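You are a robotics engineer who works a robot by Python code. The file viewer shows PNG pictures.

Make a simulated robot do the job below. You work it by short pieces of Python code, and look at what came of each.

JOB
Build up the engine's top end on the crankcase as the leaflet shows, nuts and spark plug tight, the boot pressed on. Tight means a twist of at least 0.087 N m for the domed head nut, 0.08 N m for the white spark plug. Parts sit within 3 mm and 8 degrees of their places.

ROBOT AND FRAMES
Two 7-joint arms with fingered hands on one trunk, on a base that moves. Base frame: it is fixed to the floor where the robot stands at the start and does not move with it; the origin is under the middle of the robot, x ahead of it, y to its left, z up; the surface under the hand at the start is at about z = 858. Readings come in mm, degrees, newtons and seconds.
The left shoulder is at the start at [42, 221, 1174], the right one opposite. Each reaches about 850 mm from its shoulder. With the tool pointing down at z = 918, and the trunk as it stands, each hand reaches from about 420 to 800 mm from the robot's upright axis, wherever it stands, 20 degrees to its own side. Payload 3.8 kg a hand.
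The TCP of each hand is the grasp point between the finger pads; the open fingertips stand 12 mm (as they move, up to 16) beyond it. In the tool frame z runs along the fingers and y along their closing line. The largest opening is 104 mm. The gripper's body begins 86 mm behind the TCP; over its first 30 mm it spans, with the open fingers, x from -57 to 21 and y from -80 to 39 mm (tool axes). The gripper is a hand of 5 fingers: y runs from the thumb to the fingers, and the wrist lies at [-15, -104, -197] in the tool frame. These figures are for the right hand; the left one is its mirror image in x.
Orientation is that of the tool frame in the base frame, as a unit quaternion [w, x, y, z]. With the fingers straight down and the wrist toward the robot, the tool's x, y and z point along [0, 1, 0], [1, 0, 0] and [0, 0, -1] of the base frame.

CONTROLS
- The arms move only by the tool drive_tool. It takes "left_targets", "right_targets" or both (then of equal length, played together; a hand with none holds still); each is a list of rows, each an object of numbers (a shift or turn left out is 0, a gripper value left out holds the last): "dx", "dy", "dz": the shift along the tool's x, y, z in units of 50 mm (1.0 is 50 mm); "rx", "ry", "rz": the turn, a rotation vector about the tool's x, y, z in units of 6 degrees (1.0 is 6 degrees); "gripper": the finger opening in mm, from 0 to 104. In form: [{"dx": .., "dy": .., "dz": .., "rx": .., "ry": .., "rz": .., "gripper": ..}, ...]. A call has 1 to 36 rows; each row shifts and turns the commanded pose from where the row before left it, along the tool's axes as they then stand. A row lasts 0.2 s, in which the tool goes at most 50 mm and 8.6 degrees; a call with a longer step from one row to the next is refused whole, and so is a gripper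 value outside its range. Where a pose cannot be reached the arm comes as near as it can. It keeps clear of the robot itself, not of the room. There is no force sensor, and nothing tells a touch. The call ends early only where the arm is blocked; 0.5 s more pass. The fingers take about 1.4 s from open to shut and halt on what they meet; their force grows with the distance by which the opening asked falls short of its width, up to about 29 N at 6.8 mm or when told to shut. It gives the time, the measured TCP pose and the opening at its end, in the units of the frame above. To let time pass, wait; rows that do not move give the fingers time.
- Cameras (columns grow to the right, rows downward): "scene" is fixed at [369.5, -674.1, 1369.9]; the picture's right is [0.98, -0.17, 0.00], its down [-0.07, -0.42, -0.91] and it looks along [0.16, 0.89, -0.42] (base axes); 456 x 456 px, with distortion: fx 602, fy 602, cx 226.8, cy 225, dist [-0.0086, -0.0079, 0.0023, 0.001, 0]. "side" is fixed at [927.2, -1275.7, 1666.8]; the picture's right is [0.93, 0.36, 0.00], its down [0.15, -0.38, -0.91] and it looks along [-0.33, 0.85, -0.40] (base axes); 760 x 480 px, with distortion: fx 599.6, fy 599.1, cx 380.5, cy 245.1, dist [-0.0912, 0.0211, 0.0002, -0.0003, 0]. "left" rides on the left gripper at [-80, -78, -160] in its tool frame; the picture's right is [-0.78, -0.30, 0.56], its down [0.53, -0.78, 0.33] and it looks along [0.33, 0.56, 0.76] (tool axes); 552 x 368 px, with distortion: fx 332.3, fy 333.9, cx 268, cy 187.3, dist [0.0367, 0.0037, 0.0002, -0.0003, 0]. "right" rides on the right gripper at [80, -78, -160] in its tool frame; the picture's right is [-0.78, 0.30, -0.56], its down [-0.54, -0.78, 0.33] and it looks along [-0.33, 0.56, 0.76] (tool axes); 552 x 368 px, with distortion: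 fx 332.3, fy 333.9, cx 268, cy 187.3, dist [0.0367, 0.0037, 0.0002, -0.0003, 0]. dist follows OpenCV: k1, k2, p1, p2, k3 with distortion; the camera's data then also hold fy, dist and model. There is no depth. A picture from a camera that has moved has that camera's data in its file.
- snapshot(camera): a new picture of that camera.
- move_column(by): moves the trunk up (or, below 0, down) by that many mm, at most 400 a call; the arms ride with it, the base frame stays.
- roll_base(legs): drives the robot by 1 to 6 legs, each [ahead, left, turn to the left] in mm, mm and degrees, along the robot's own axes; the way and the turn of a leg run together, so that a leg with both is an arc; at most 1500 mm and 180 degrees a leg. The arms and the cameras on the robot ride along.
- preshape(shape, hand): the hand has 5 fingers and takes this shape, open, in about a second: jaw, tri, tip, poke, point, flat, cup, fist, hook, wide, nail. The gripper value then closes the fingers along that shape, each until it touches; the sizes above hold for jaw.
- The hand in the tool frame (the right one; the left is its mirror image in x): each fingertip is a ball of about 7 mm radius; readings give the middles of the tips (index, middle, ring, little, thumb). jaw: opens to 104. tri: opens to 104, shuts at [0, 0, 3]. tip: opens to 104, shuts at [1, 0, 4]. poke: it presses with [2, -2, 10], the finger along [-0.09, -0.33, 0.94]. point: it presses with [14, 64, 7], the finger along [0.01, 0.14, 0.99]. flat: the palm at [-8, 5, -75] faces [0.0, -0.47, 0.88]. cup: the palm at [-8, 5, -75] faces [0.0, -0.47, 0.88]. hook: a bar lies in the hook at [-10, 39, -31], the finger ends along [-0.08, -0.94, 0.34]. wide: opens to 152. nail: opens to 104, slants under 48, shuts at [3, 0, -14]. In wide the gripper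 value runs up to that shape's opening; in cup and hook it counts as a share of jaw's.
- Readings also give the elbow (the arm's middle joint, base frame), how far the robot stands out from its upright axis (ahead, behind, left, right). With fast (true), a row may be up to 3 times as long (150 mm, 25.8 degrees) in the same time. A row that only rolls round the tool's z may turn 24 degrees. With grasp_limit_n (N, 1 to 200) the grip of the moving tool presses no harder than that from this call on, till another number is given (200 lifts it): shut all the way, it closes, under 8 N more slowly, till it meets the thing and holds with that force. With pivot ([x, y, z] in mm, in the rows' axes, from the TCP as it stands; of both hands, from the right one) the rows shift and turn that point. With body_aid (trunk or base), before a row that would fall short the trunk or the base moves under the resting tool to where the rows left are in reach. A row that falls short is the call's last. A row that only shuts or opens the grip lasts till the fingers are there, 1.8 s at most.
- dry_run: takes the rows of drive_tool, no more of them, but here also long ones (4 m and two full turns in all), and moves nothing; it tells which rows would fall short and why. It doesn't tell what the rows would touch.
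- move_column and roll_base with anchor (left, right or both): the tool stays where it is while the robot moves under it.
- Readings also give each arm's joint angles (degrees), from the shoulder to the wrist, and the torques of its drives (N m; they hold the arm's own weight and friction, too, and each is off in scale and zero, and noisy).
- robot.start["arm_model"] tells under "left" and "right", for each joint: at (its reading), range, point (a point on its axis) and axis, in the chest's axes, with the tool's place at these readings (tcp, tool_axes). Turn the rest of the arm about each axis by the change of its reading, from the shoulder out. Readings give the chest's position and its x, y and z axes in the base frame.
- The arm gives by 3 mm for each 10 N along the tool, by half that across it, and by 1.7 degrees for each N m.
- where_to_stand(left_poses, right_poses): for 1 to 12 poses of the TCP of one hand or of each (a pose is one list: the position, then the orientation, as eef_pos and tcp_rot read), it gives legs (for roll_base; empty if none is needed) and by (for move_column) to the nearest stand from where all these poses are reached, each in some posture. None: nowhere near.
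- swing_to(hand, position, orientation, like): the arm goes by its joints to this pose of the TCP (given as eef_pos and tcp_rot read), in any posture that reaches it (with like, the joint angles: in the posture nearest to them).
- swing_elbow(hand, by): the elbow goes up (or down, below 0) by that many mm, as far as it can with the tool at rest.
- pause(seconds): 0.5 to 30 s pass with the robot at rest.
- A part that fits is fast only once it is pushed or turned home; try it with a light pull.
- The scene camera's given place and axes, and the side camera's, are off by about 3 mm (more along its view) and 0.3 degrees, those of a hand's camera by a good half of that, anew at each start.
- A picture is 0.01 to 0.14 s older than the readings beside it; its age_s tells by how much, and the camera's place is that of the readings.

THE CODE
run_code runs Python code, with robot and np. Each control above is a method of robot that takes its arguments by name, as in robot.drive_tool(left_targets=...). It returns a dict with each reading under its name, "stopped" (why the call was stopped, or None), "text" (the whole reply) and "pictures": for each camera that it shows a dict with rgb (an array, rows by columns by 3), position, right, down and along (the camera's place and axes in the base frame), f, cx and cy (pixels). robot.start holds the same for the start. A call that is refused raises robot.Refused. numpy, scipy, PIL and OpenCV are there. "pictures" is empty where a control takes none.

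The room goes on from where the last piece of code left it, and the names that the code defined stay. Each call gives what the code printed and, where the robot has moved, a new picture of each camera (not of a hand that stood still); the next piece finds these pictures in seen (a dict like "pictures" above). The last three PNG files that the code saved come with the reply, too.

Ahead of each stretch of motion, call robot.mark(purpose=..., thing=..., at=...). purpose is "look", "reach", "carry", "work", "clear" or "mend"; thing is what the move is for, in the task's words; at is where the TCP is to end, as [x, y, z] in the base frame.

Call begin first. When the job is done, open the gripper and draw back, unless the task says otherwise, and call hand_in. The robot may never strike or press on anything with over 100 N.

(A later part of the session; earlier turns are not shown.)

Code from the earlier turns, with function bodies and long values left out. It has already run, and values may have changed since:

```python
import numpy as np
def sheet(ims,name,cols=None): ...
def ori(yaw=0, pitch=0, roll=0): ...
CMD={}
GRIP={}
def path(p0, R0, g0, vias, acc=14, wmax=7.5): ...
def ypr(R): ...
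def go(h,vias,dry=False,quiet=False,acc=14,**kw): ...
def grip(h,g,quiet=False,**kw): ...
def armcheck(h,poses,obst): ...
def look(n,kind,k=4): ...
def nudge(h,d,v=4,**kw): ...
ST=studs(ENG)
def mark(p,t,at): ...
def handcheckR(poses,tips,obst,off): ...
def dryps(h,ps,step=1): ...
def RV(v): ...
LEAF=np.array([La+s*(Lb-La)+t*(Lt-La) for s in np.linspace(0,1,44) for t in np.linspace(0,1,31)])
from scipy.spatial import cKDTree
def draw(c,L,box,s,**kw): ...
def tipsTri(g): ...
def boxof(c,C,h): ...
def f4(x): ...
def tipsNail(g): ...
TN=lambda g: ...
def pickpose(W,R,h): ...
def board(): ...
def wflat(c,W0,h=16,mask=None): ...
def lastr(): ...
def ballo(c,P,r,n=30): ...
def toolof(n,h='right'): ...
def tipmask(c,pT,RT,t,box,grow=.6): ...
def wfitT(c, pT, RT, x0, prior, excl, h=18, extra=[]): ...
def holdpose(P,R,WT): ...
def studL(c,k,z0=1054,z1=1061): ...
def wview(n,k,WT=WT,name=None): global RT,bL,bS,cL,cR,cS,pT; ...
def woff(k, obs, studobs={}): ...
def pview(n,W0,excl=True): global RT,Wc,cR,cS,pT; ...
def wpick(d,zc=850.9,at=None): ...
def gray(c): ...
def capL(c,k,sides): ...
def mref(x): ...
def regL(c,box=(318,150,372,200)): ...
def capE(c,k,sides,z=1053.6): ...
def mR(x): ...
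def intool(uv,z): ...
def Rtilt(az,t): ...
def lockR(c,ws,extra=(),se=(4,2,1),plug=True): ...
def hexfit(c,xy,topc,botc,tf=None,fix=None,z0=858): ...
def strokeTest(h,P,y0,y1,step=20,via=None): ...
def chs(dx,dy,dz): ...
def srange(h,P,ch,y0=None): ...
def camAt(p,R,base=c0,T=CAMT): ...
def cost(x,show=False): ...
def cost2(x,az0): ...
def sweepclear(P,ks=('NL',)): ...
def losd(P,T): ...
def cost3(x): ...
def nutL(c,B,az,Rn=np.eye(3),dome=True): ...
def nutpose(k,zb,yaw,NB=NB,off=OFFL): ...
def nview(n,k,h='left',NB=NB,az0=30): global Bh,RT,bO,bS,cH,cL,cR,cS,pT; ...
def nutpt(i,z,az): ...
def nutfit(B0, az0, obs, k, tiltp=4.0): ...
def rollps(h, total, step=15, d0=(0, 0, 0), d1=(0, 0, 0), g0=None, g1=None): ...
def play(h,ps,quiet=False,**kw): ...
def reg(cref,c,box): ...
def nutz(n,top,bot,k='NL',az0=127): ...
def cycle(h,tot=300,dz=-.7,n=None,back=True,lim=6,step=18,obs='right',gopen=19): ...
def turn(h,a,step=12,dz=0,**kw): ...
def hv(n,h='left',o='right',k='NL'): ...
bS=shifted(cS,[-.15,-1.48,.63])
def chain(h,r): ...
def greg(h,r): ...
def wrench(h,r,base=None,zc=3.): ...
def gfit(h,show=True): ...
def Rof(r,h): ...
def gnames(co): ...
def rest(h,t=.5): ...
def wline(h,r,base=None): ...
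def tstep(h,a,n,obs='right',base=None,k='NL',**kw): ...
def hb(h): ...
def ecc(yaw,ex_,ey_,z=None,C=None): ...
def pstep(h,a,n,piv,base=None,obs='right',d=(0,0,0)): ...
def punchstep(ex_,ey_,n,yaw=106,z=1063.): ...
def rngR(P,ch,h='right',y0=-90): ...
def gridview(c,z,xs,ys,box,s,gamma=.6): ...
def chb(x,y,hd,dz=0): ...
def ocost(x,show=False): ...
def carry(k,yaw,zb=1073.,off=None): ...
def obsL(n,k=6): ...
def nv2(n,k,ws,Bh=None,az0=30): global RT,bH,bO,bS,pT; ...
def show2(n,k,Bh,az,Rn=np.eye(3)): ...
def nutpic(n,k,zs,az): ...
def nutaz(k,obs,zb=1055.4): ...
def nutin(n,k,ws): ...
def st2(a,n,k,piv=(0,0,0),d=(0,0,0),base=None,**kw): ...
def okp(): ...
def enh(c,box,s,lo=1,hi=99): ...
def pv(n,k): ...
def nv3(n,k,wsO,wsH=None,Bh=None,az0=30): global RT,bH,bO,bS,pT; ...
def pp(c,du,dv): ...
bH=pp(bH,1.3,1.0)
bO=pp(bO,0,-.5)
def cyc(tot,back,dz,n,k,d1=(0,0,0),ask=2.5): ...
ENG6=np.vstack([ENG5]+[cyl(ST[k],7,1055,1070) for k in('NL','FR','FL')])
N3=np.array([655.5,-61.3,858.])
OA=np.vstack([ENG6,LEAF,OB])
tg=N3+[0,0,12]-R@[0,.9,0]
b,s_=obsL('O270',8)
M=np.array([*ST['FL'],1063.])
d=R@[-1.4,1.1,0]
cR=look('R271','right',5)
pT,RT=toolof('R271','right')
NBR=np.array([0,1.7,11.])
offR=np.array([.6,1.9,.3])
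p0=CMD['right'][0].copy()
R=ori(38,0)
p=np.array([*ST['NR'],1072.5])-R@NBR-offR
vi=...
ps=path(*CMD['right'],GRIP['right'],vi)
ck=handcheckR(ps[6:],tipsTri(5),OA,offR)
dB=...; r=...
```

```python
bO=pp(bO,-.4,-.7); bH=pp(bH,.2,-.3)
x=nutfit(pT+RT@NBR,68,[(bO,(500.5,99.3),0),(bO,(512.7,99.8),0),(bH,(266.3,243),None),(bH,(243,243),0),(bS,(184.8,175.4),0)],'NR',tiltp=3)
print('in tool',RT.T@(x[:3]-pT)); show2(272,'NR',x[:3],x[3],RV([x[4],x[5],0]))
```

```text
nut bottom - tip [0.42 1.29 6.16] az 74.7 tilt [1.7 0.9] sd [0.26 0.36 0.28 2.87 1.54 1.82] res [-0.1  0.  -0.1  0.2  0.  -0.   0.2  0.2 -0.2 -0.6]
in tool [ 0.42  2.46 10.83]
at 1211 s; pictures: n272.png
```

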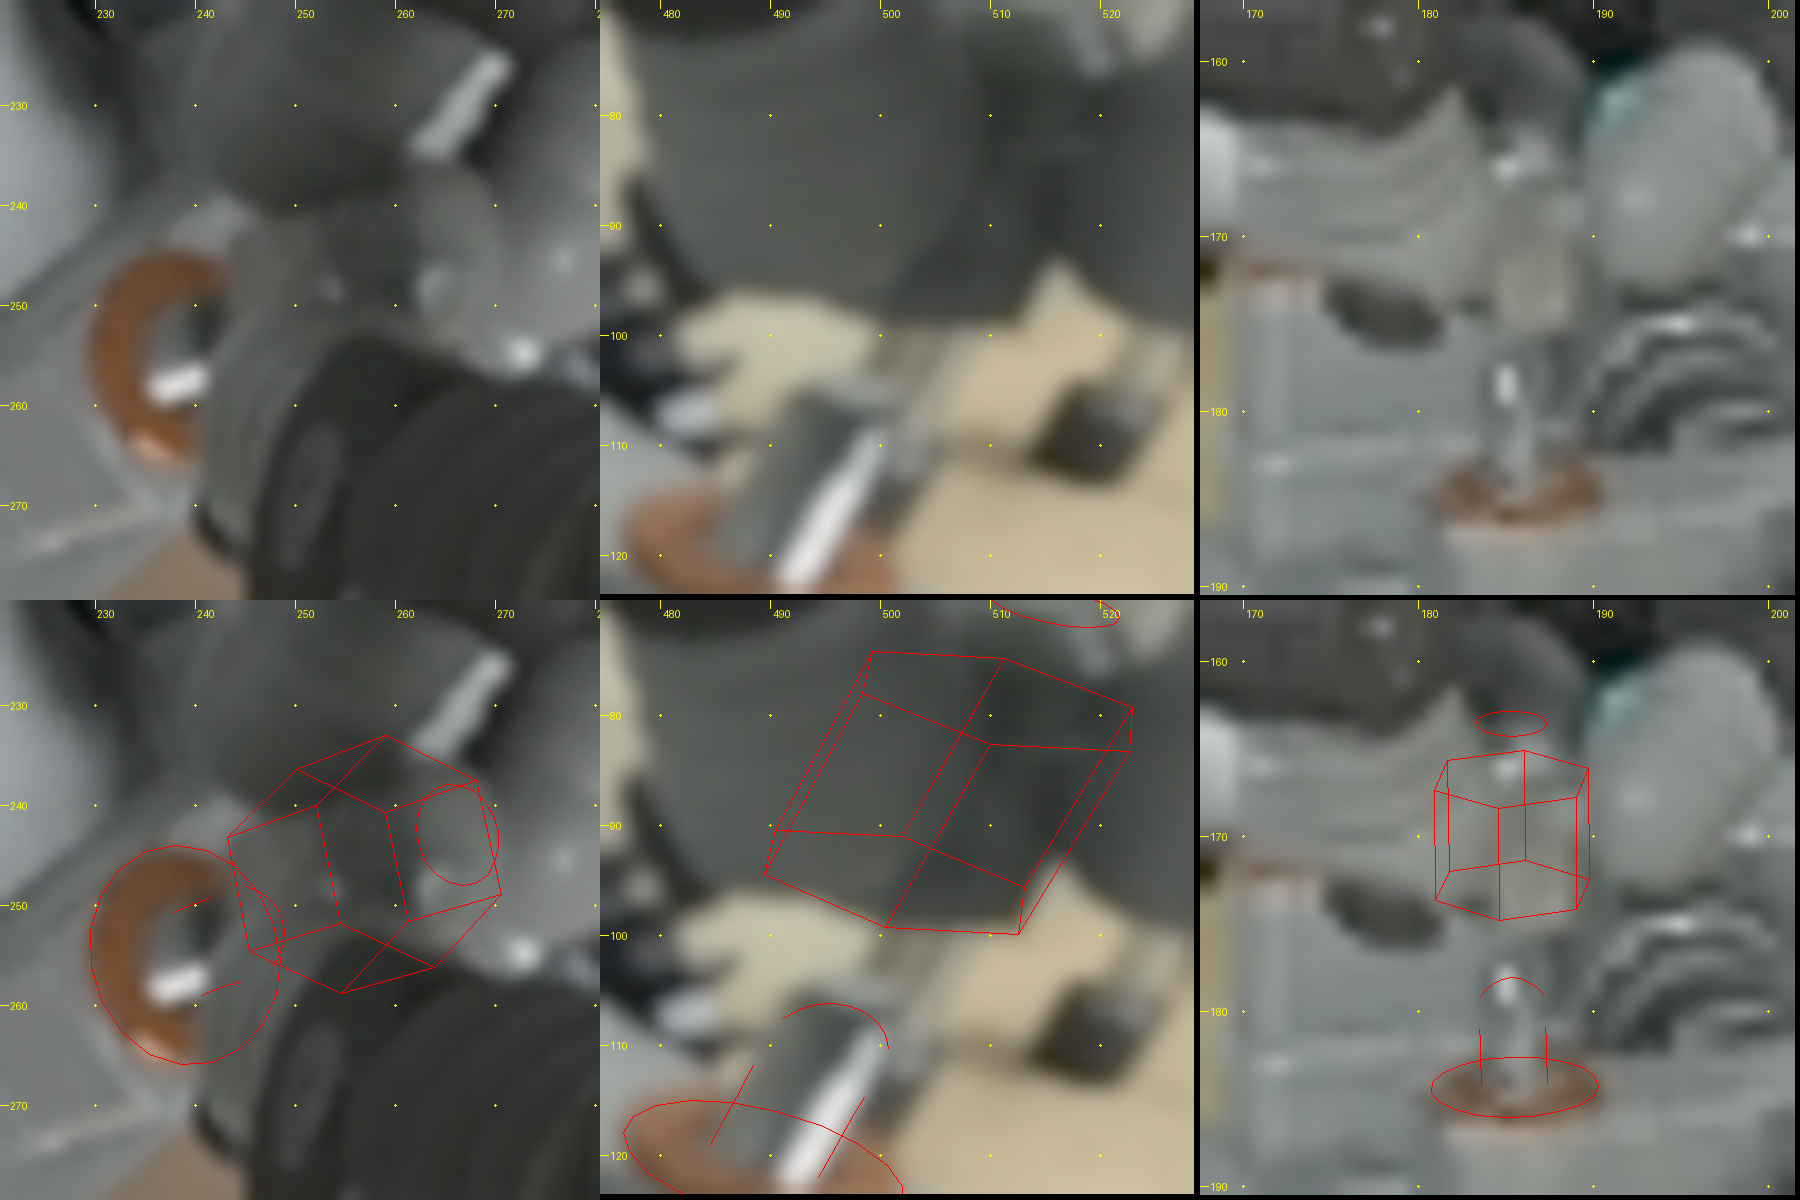

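```python
p0=CMD['right'][0].copy(); d=np.array([-.7,-1.7,0]); mark('carry','domed head nut',p0+d+[0,0,-15.5])
r=go('right',[dict(p=p0+d+[0,0,-3.5],v=4),dict(p=p0+d+[0,0,-10.5],v=3)],quiet=True); wline('right',r,dB)
NBR=np.array([.4,2.4,10.9]); nv3(273,'NR',['NR'],az0=35); print(CMD['right'][0],r["right joints allow a turn about the tool's z of"])
```

```text
1211.7 yaw 38 w 6.6 F [0.3 1.1 5. ] Mxy [-0. -0.] twist -0.076 [8.6, 9.3, 4.2] [-8.7, 9.7, 2.6] [-0.2, -8.8, 2.2] z 1073.9
fit [-0.64  2.03  1.64  0.01 -0.02 -0.01] sd [0.98 1.13 0.93 0.12 0.12 0.12]
 line res [-0.1, -0.12]
tool [ 447.22  139.47 1074.92] off [0.3  0.1  2.22]
pred [-0.65 -2.68 -1.56]
[ 446.92  139.37 1072.7 ] [330.0, -20.0]
at 1212 s; pictures: scene, right, side, n273.png
```

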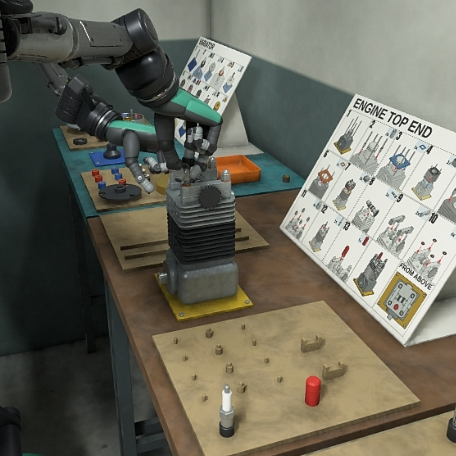

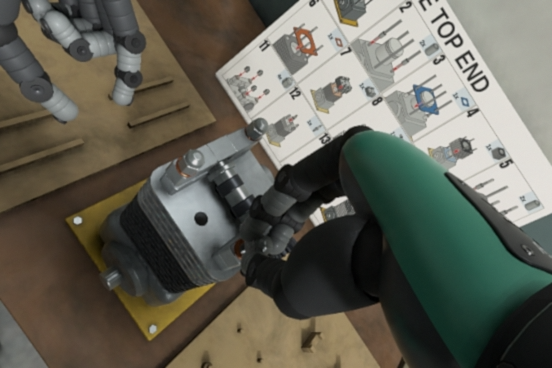

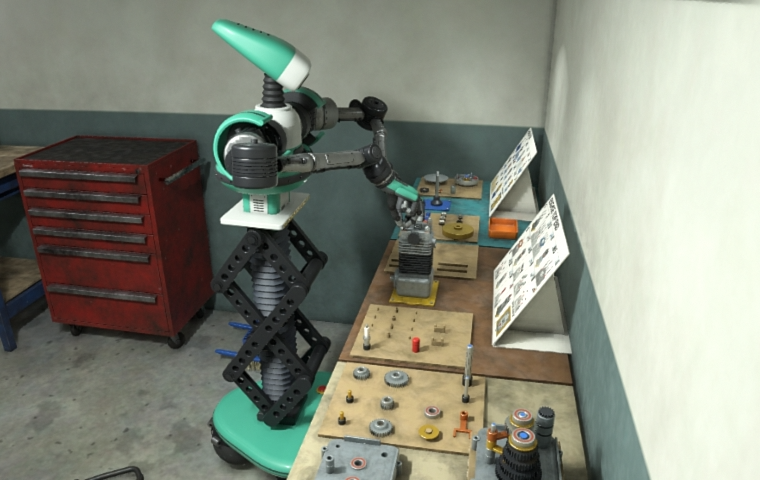

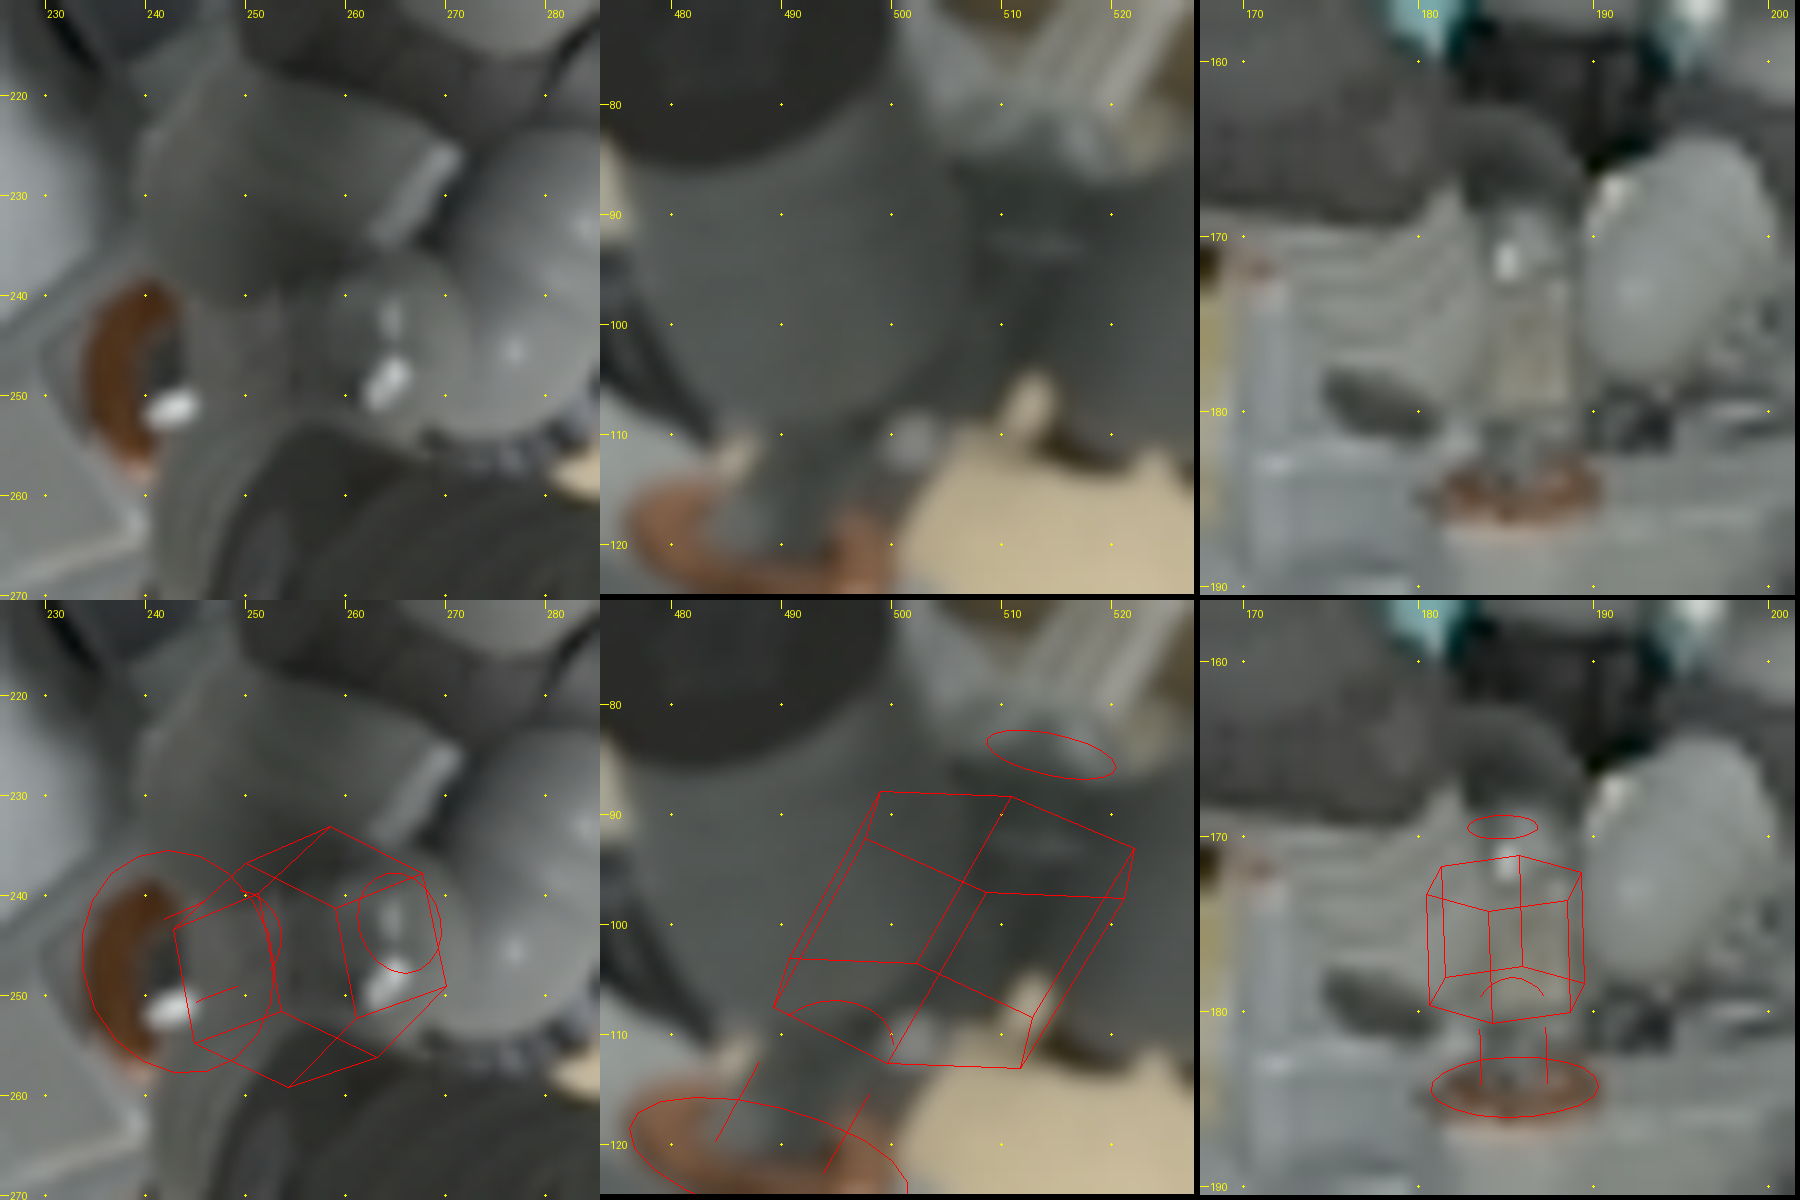

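```python
import inspect, time
nv3(274,'NR',['NR'],az0=35)
```

```text
fit [-0.75  2.2   1.77  0.01 -0.02 -0.01] sd [0.99 1.13 0.93 0.12 0.12 0.12]
 line res [-0.1, -0.13]
tool [ 447.22  139.47 1074.92] off [0.3  0.1  2.22]
pred [-0.65 -2.68 -1.56]
at 1212 s; pictures: n274.png
```

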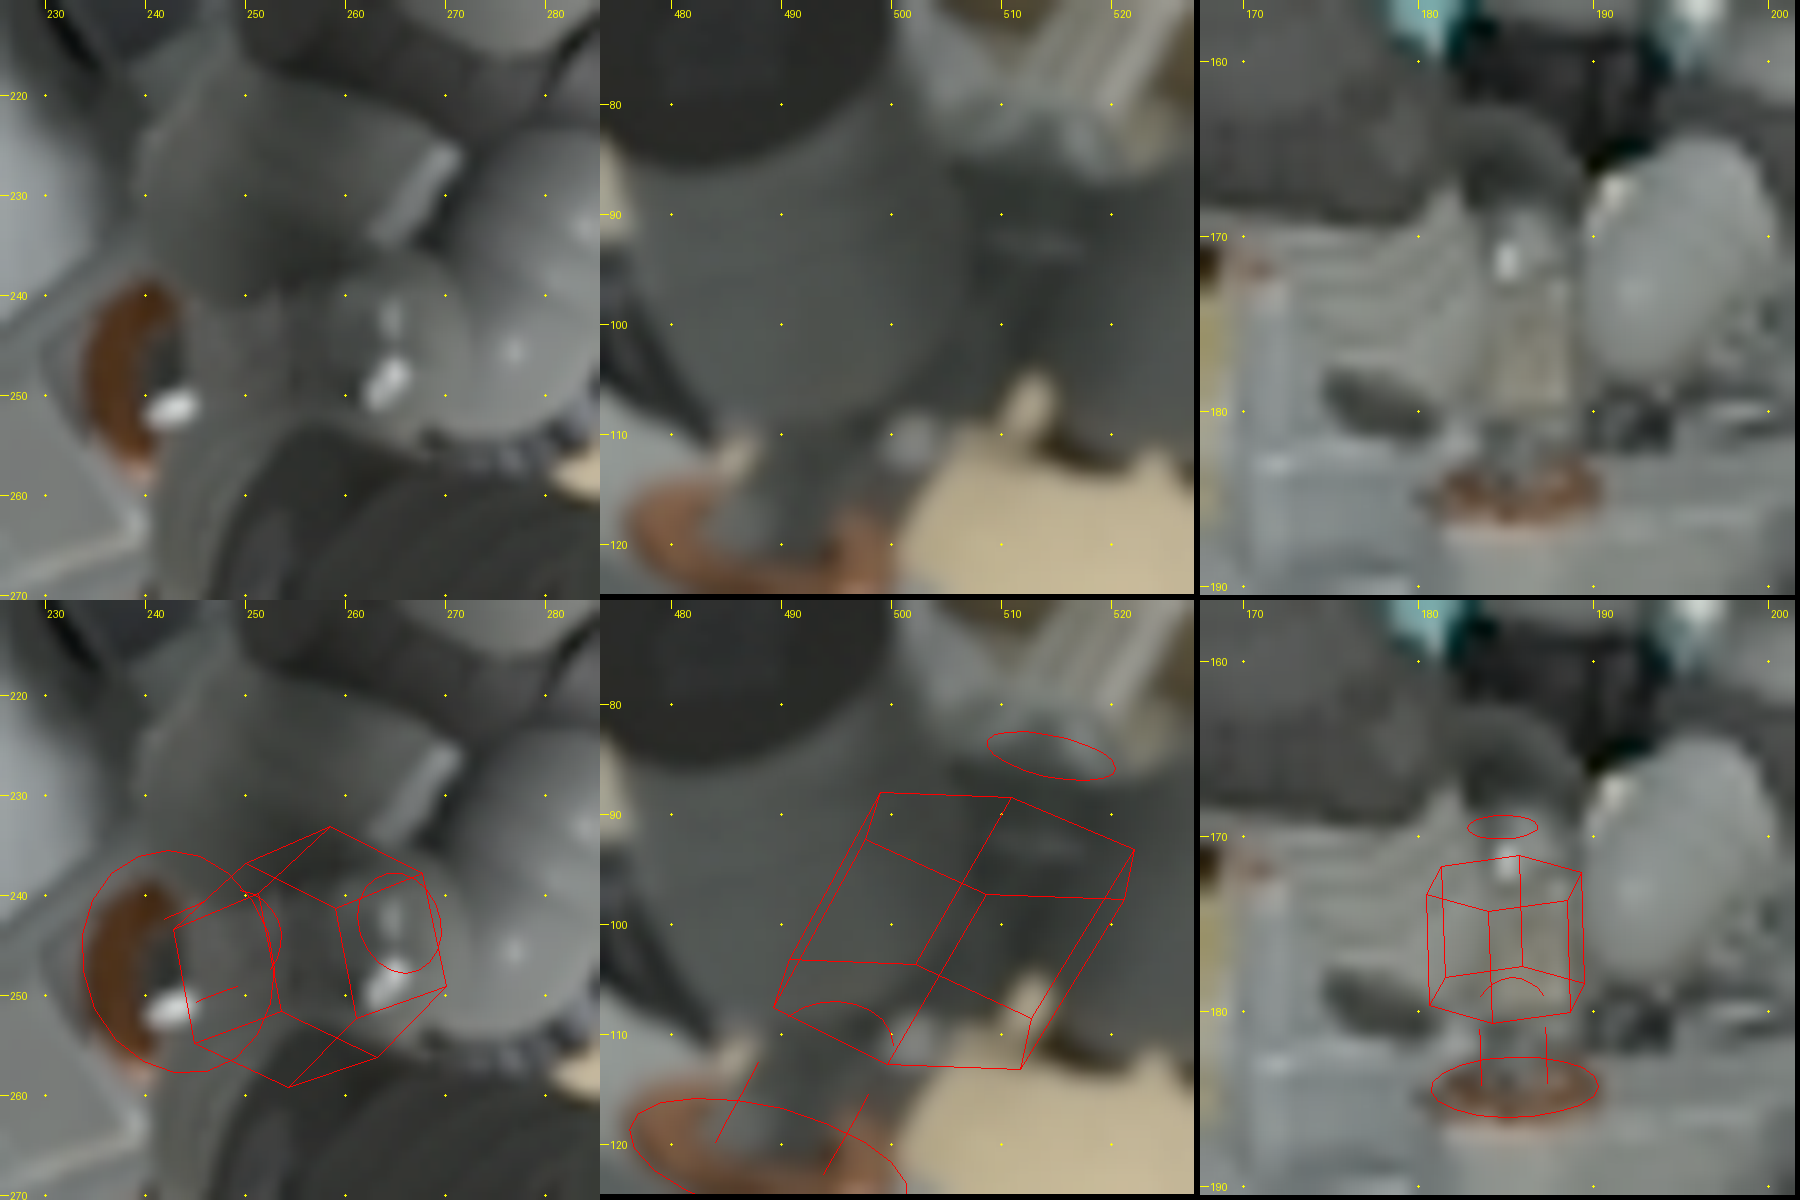

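```python
mark('mend','domed head nut',[447.2,141.3,1067.3])
p=CMD['right'][0]
r=go('right',[dict(p=p+[0.1,0.5,4.0],v=4),dict(p=p+[0.3,1.9,4.3],v=3)],quiet=True)
r=rest('right'); wline('right',r,dB)
nv3(275,'NR',['NR'],az0=35)
```

```text
1212.9 yaw 38 w 6.2 F [ 0.1 -0.  -0. ] Mxy [0. 0.] twist 0.026 [8.6, 9.3, 4.2] [-8.7, 9.7, 2.6] [-0.2, -8.8, 2.2] z 1075.6
fit [-0.28  1.77  1.32 -0.   -0.01  0.  ] sd [0.93 1.06 0.87 0.12 0.12 0.12]
 line res [-0.1, -0.18]
tool [ 448.08  142.57 1075.77] off [ 0.85  1.3  -1.23]
pred [ 0.17  0.39 -0.72]
at 1213 s; pictures: scene, side, n275.png
```

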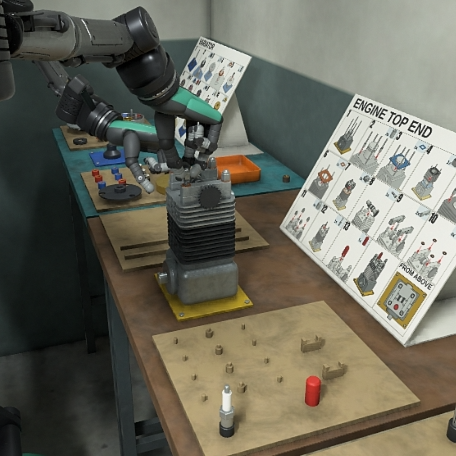

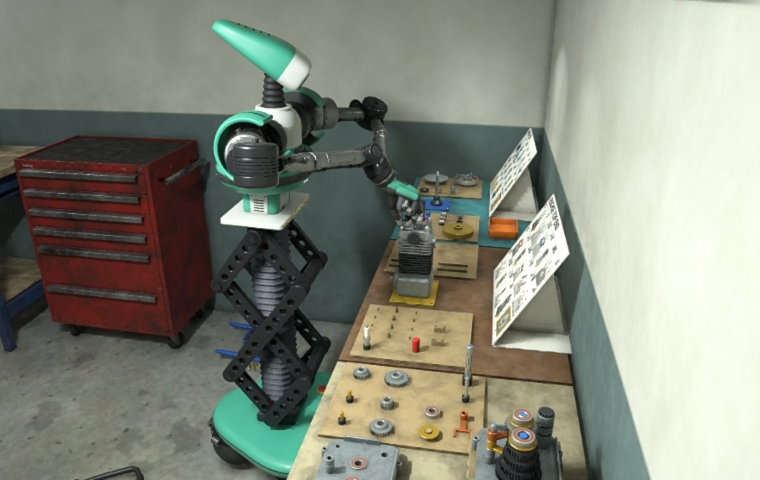

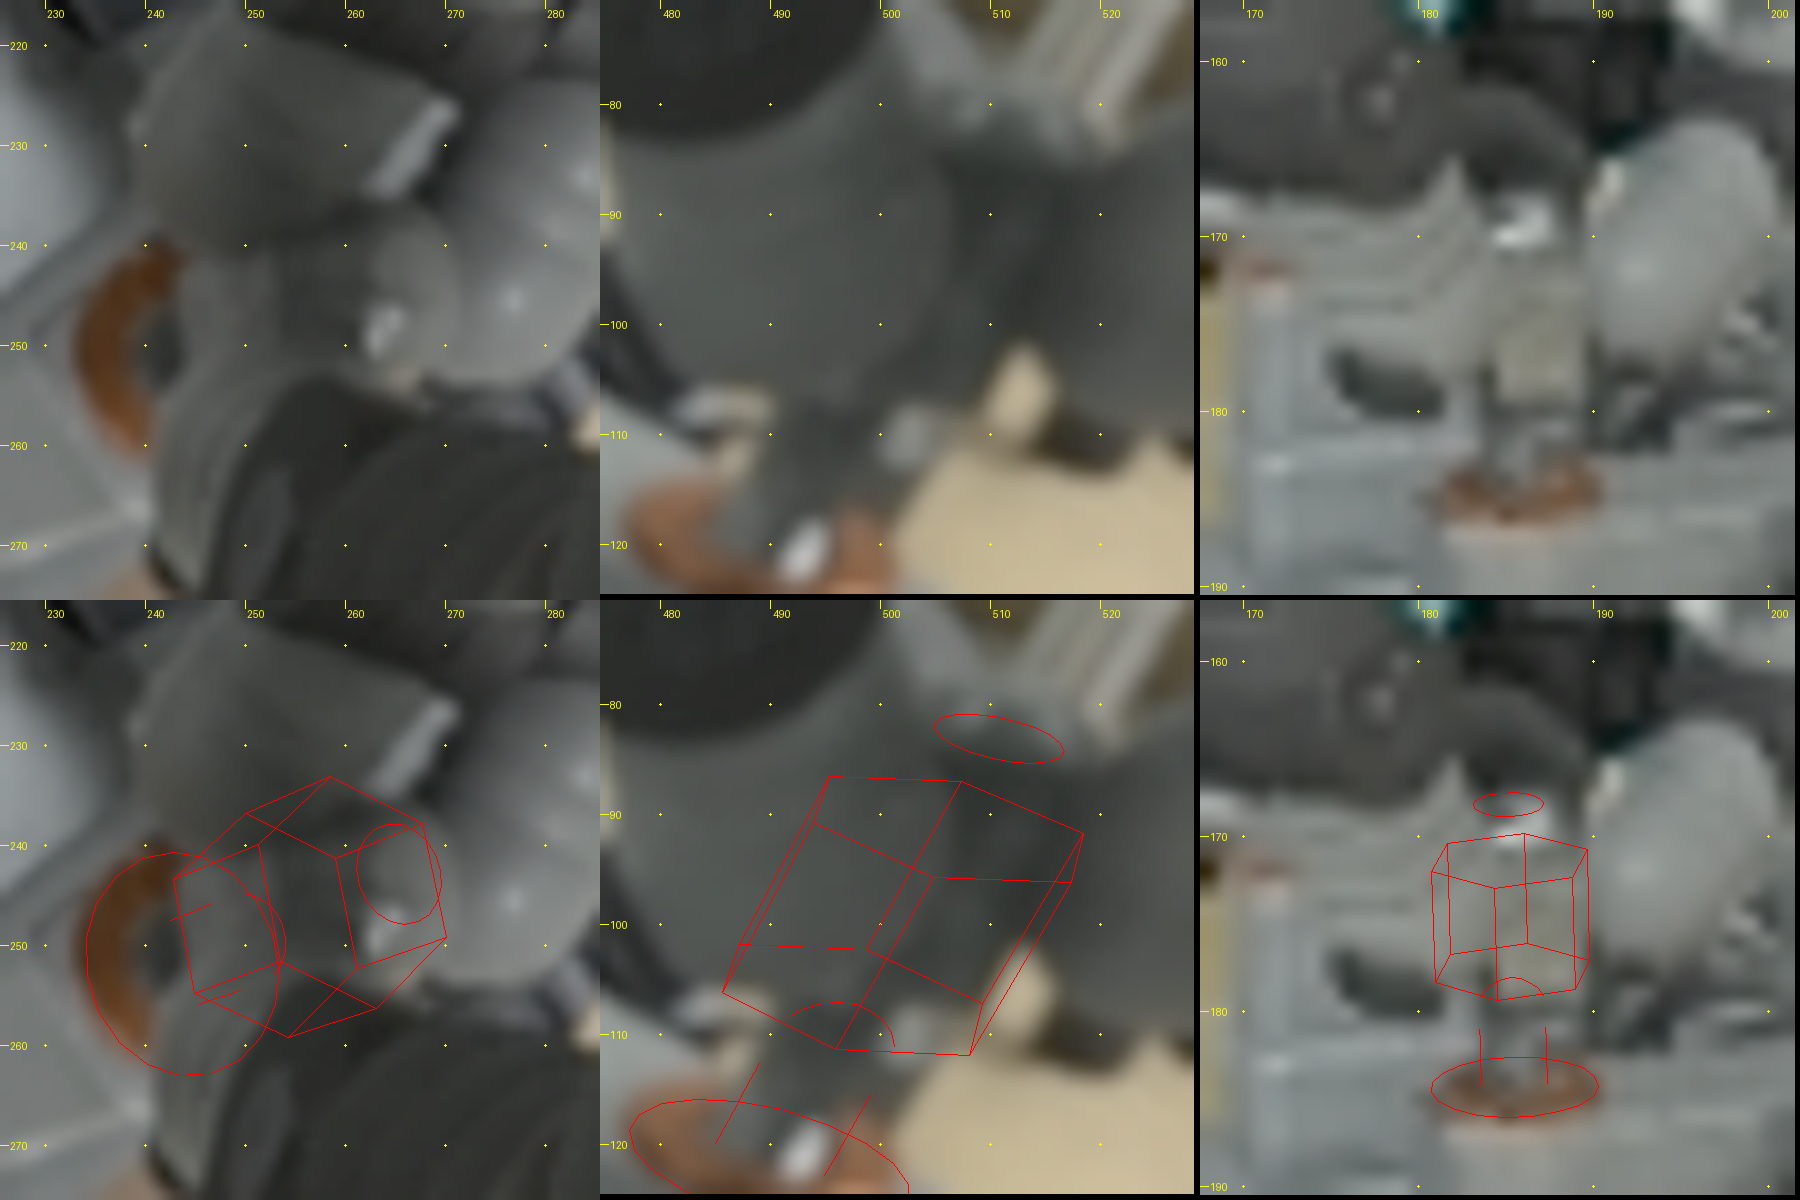

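```python
mark('carry','domed head nut',[447.2,141.3,1067.3])
r=nudge('right',[0,0,-4.8],v=3,quiet=True)
r=rest('right'); wline('right',r,dB)
nv3(276,'NR',['NR'],az0=35)
```

```text
1214.3 yaw 38 w 6.2 F [-0.1  1.1  0.4] Mxy [0. 0.] twist 0.024 [8.6, 9.3, 4.2] [-8.7, 9.7, 2.6] [-0.2, -8.7, 1.3] z 1070.7
fit [ 0.33  1.08  0.74  0.01 -0.02 -0.  ] sd [0.94 1.03 0.87 0.12 0.12 0.12]
 line res [-0.07, -0.37]
tool [ 447.71  142.19 1071.73] off [ 0.48  0.92 -0.47]
pred [-0.2   0.02 -4.76]
at 1214 s; pictures: scene, right, side, n276.png
```

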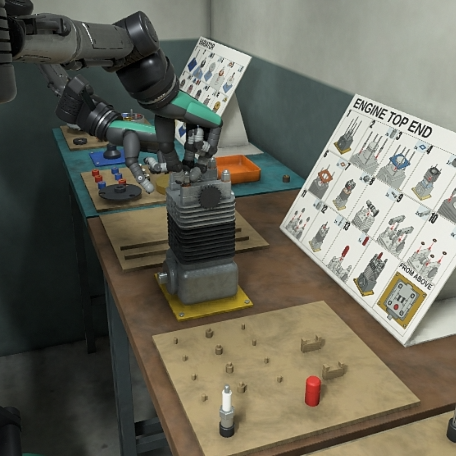

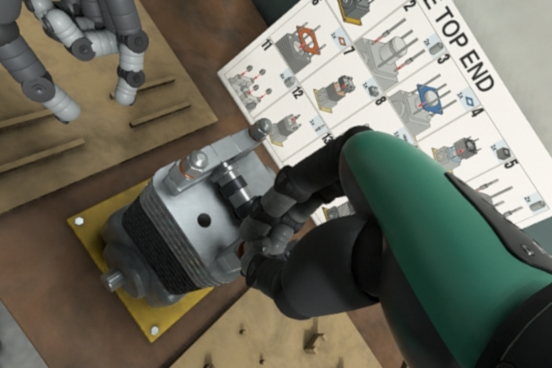

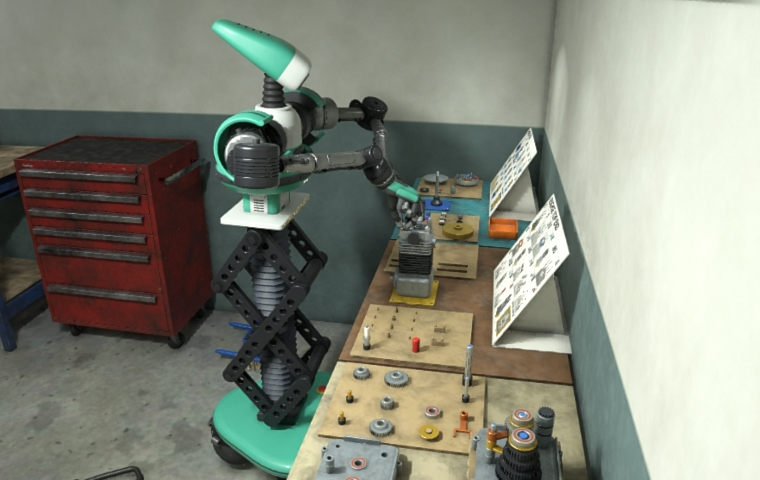

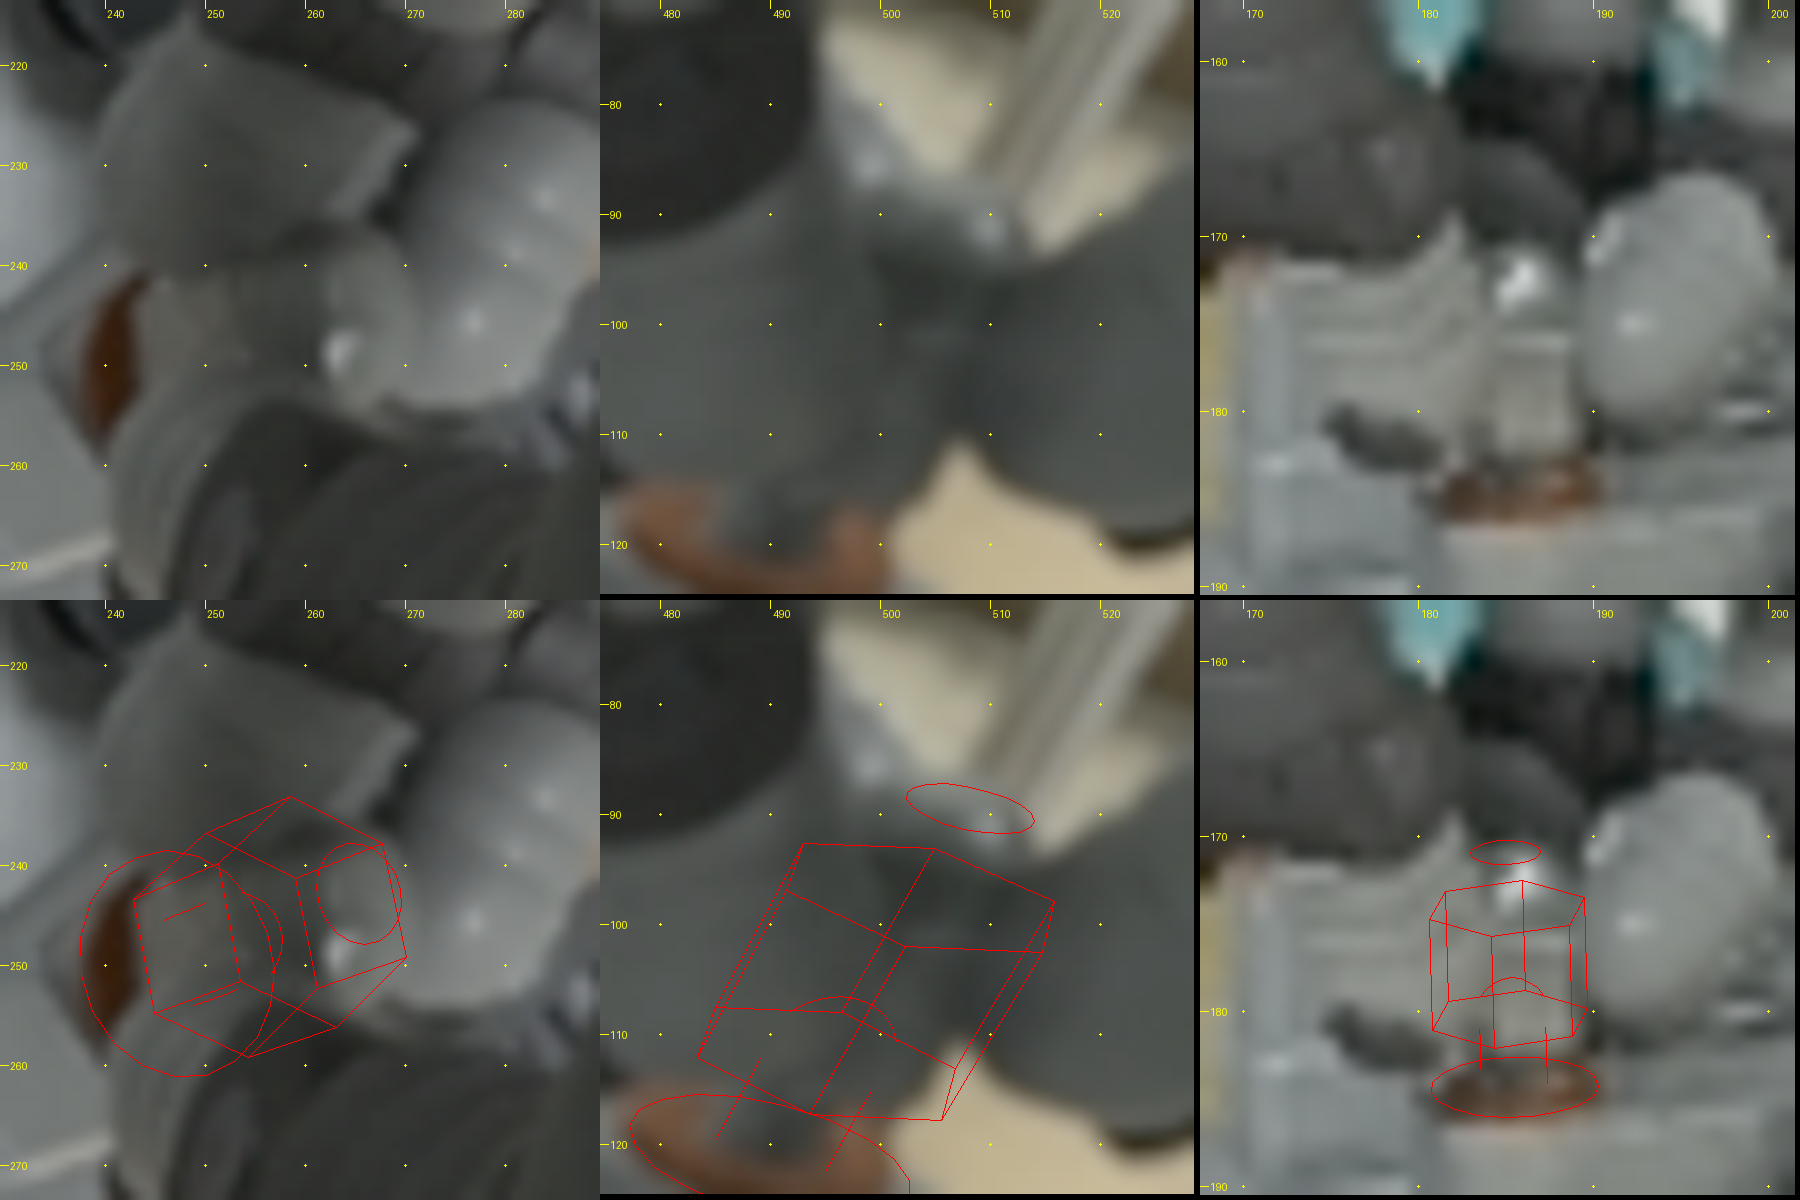

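```python
mark('work','domed head nut',[448.6,141.8,1067.3])
r=go('right',[dict(p=np.array([448.5,141.8,1067.6]),v=3)],quiet=True)
r=rest('right'); wline('right',r,dB)
sheet(pv(277,'NR'),'n277.png',2)
```

```text
1215.5 yaw 38 w 6.1 F [-1.6  3.7  4.6] Mxy [ 0. -0.] twist 0.044 [8.1, 8.7, 3.9] [-8.3, 8.1, 3.1] [0.0, -9.8, 2.8] z 1068.0
at 1216 s; pictures: scene, side, n277.png
```

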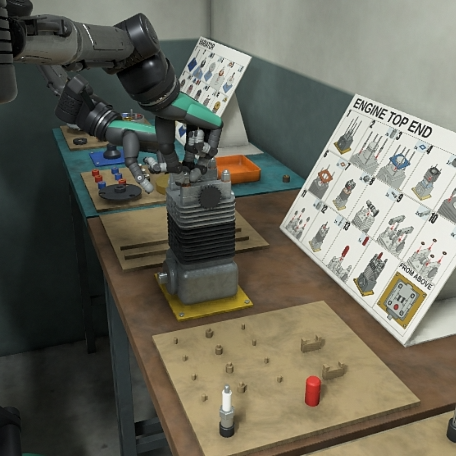

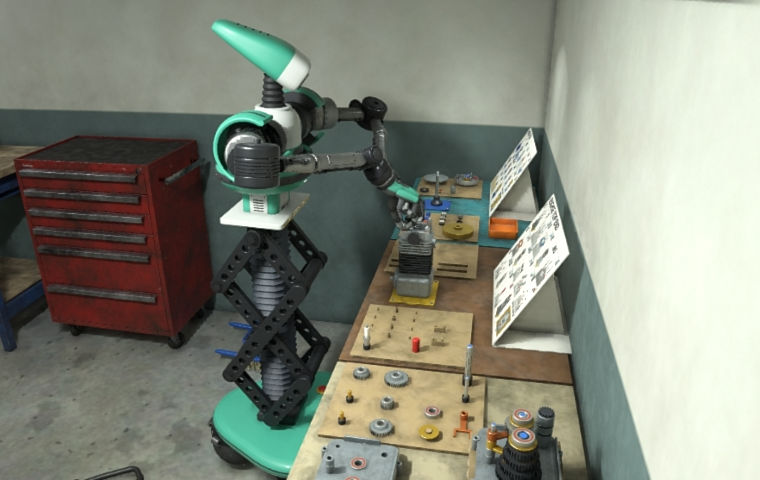

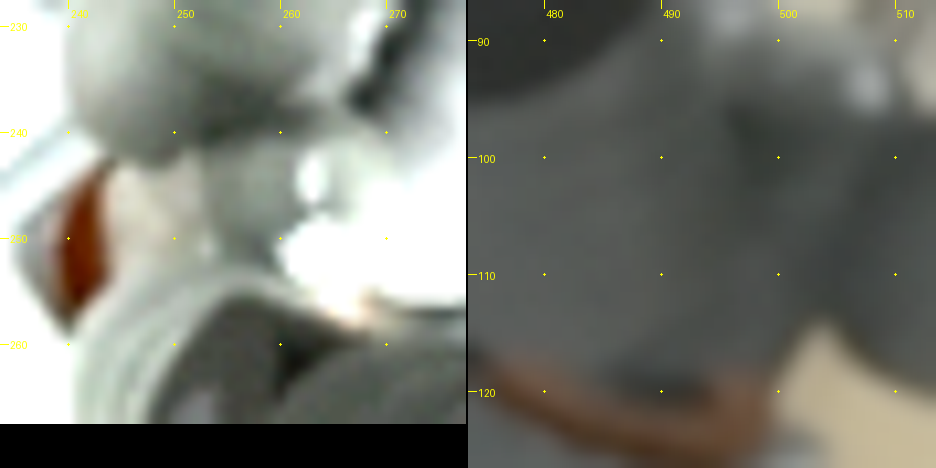

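```python
h='right'
r=play(h,rollps(h,322,18,d0=(0,0,-.7)),quiet=True); wline(h,r)
sheet(pv(278,'NR'),'n278.png',2)
```

```text
1220.1 yaw 76 w 7.2 F [-1.4  4.   1.9] Mxy [-0. -0.] twist -0.049 [8.6, 7.7, 4.1] [-8.9, 10.3, 2.5] [-0.2, -9.3, 1.7] z 1065.0
at 1220 s; pictures: scene, right, side, n278.png
```

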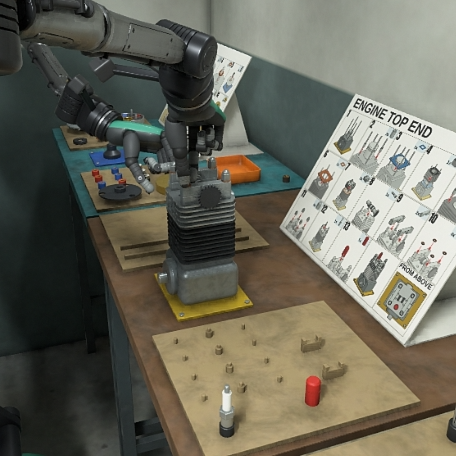

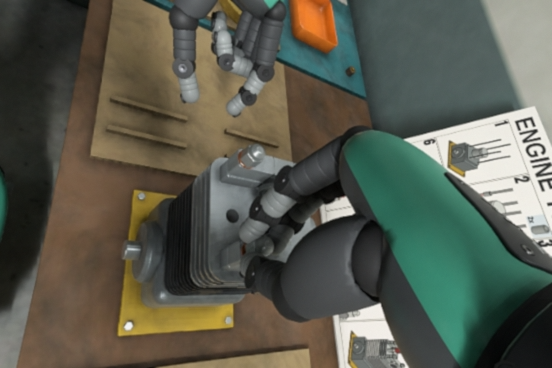

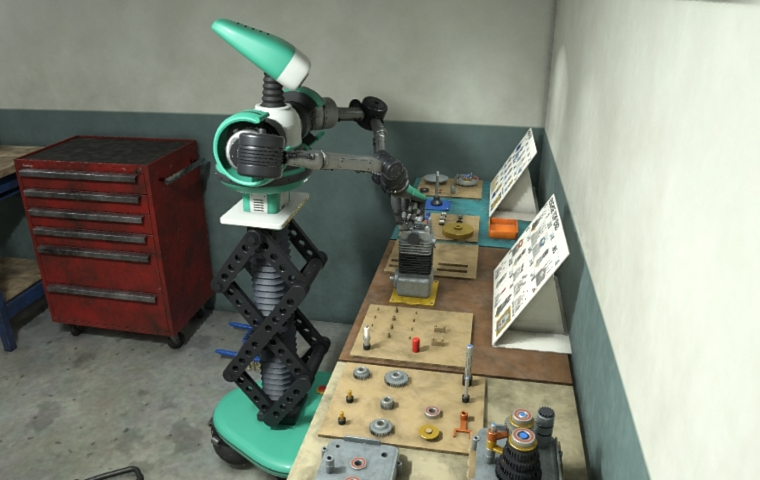

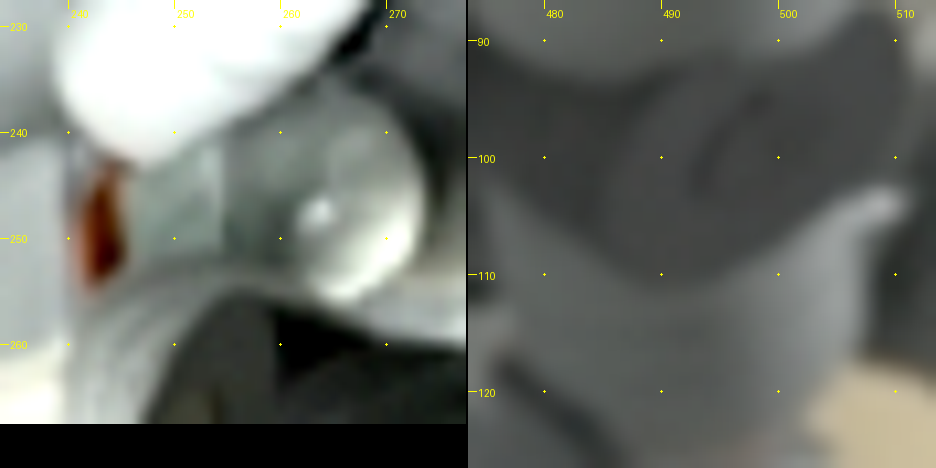

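```python
grip(h,19,quiet=True)
r=play(h,rollps(h,-300,23,d1=(0,0,-.2)),quiet=True); wline(h,r)
print(CMD[h][0],ypr(CMD[h][1]))
sheet(pv(279,'NR'),'n279.png',2)
_=nutin('R279','NR',['NR'])
```

```text
1225.5 yaw 16 w 19.0 F [-0.  -0.5 -0.9] Mxy [-0. -0.] twist -0.09 [8.9, 17.3, 3.6] [-8.9, 15.4, 4.6] [-0.8, -16.9, 2.5] z 1065.9
[ 448.5  141.8 1066.7] [16.  0.  0.]
fit [ 1.13 -0.36 -1.83 -0.   -0.01 -0.01] sd [0.82 0.54 1.36 0.12 0.12 0.12]
 line res [-0.22, 0.09]
stud in tool [ 1.2 -1.1] tcp z 1065.3 off [ 2.4  1.3 -1.4]
at 1225 s; pictures: scene, right, side, n279.png
```

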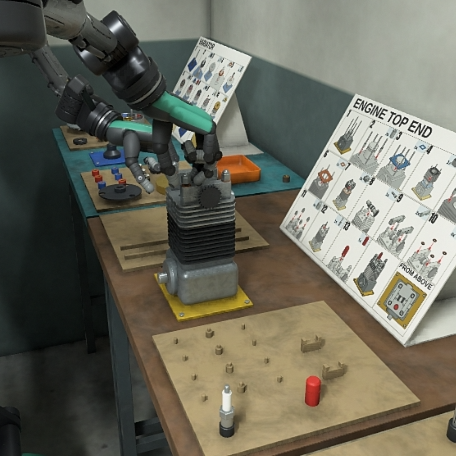

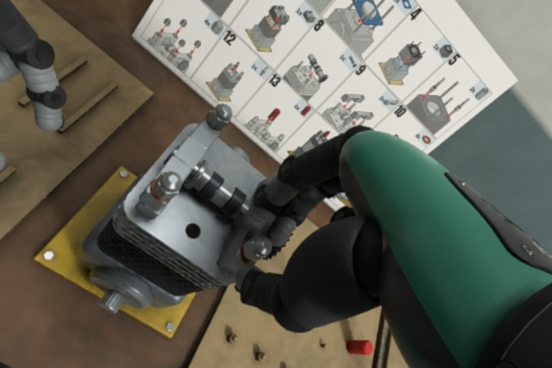

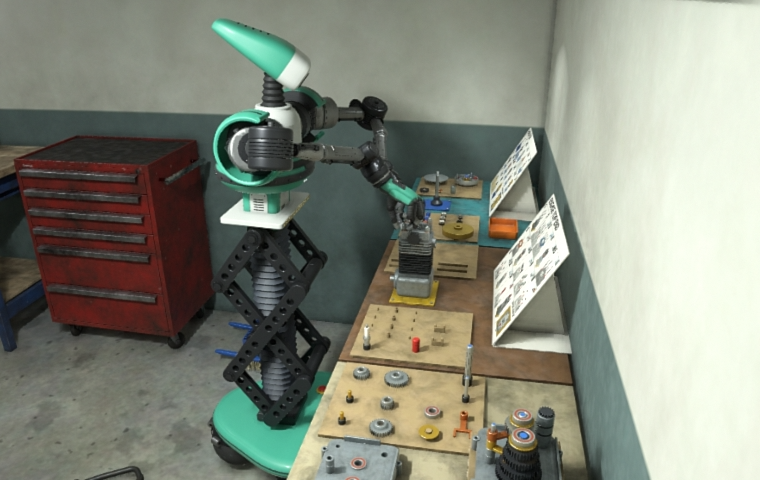

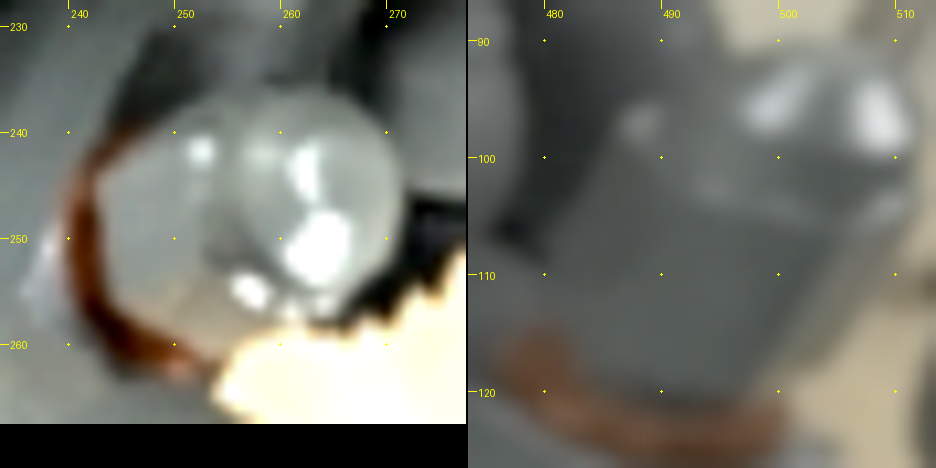

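```python
ok,ims=cyc(300,300,-.5,280,'NR'); print(ok)
sheet(ims,'n280.png',4 if len(ims)<=4 else 3)
```

```text
1226.6 yaw 16 w 8.5 F [-0.8  0.2 -0.6] Mxy [ 0. -0.] twist -0.001 [8.3, 11.4, 4.2] [-9.2, 10.7, 2.4] [0.5, -11.1, 2.1] z 1065.6
1231.3 yaw 76 w 7.6 F [ 1.7  1.7 -0.8] Mxy [-0.  0.] twist 0.02 [8.8, 11.1, 3.3] [-8.8, 7.3, 2.9] [1.1, -10.3, 3.1] z 1065.9
True
at 1237 s; pictures: scene, side, n280.png
```

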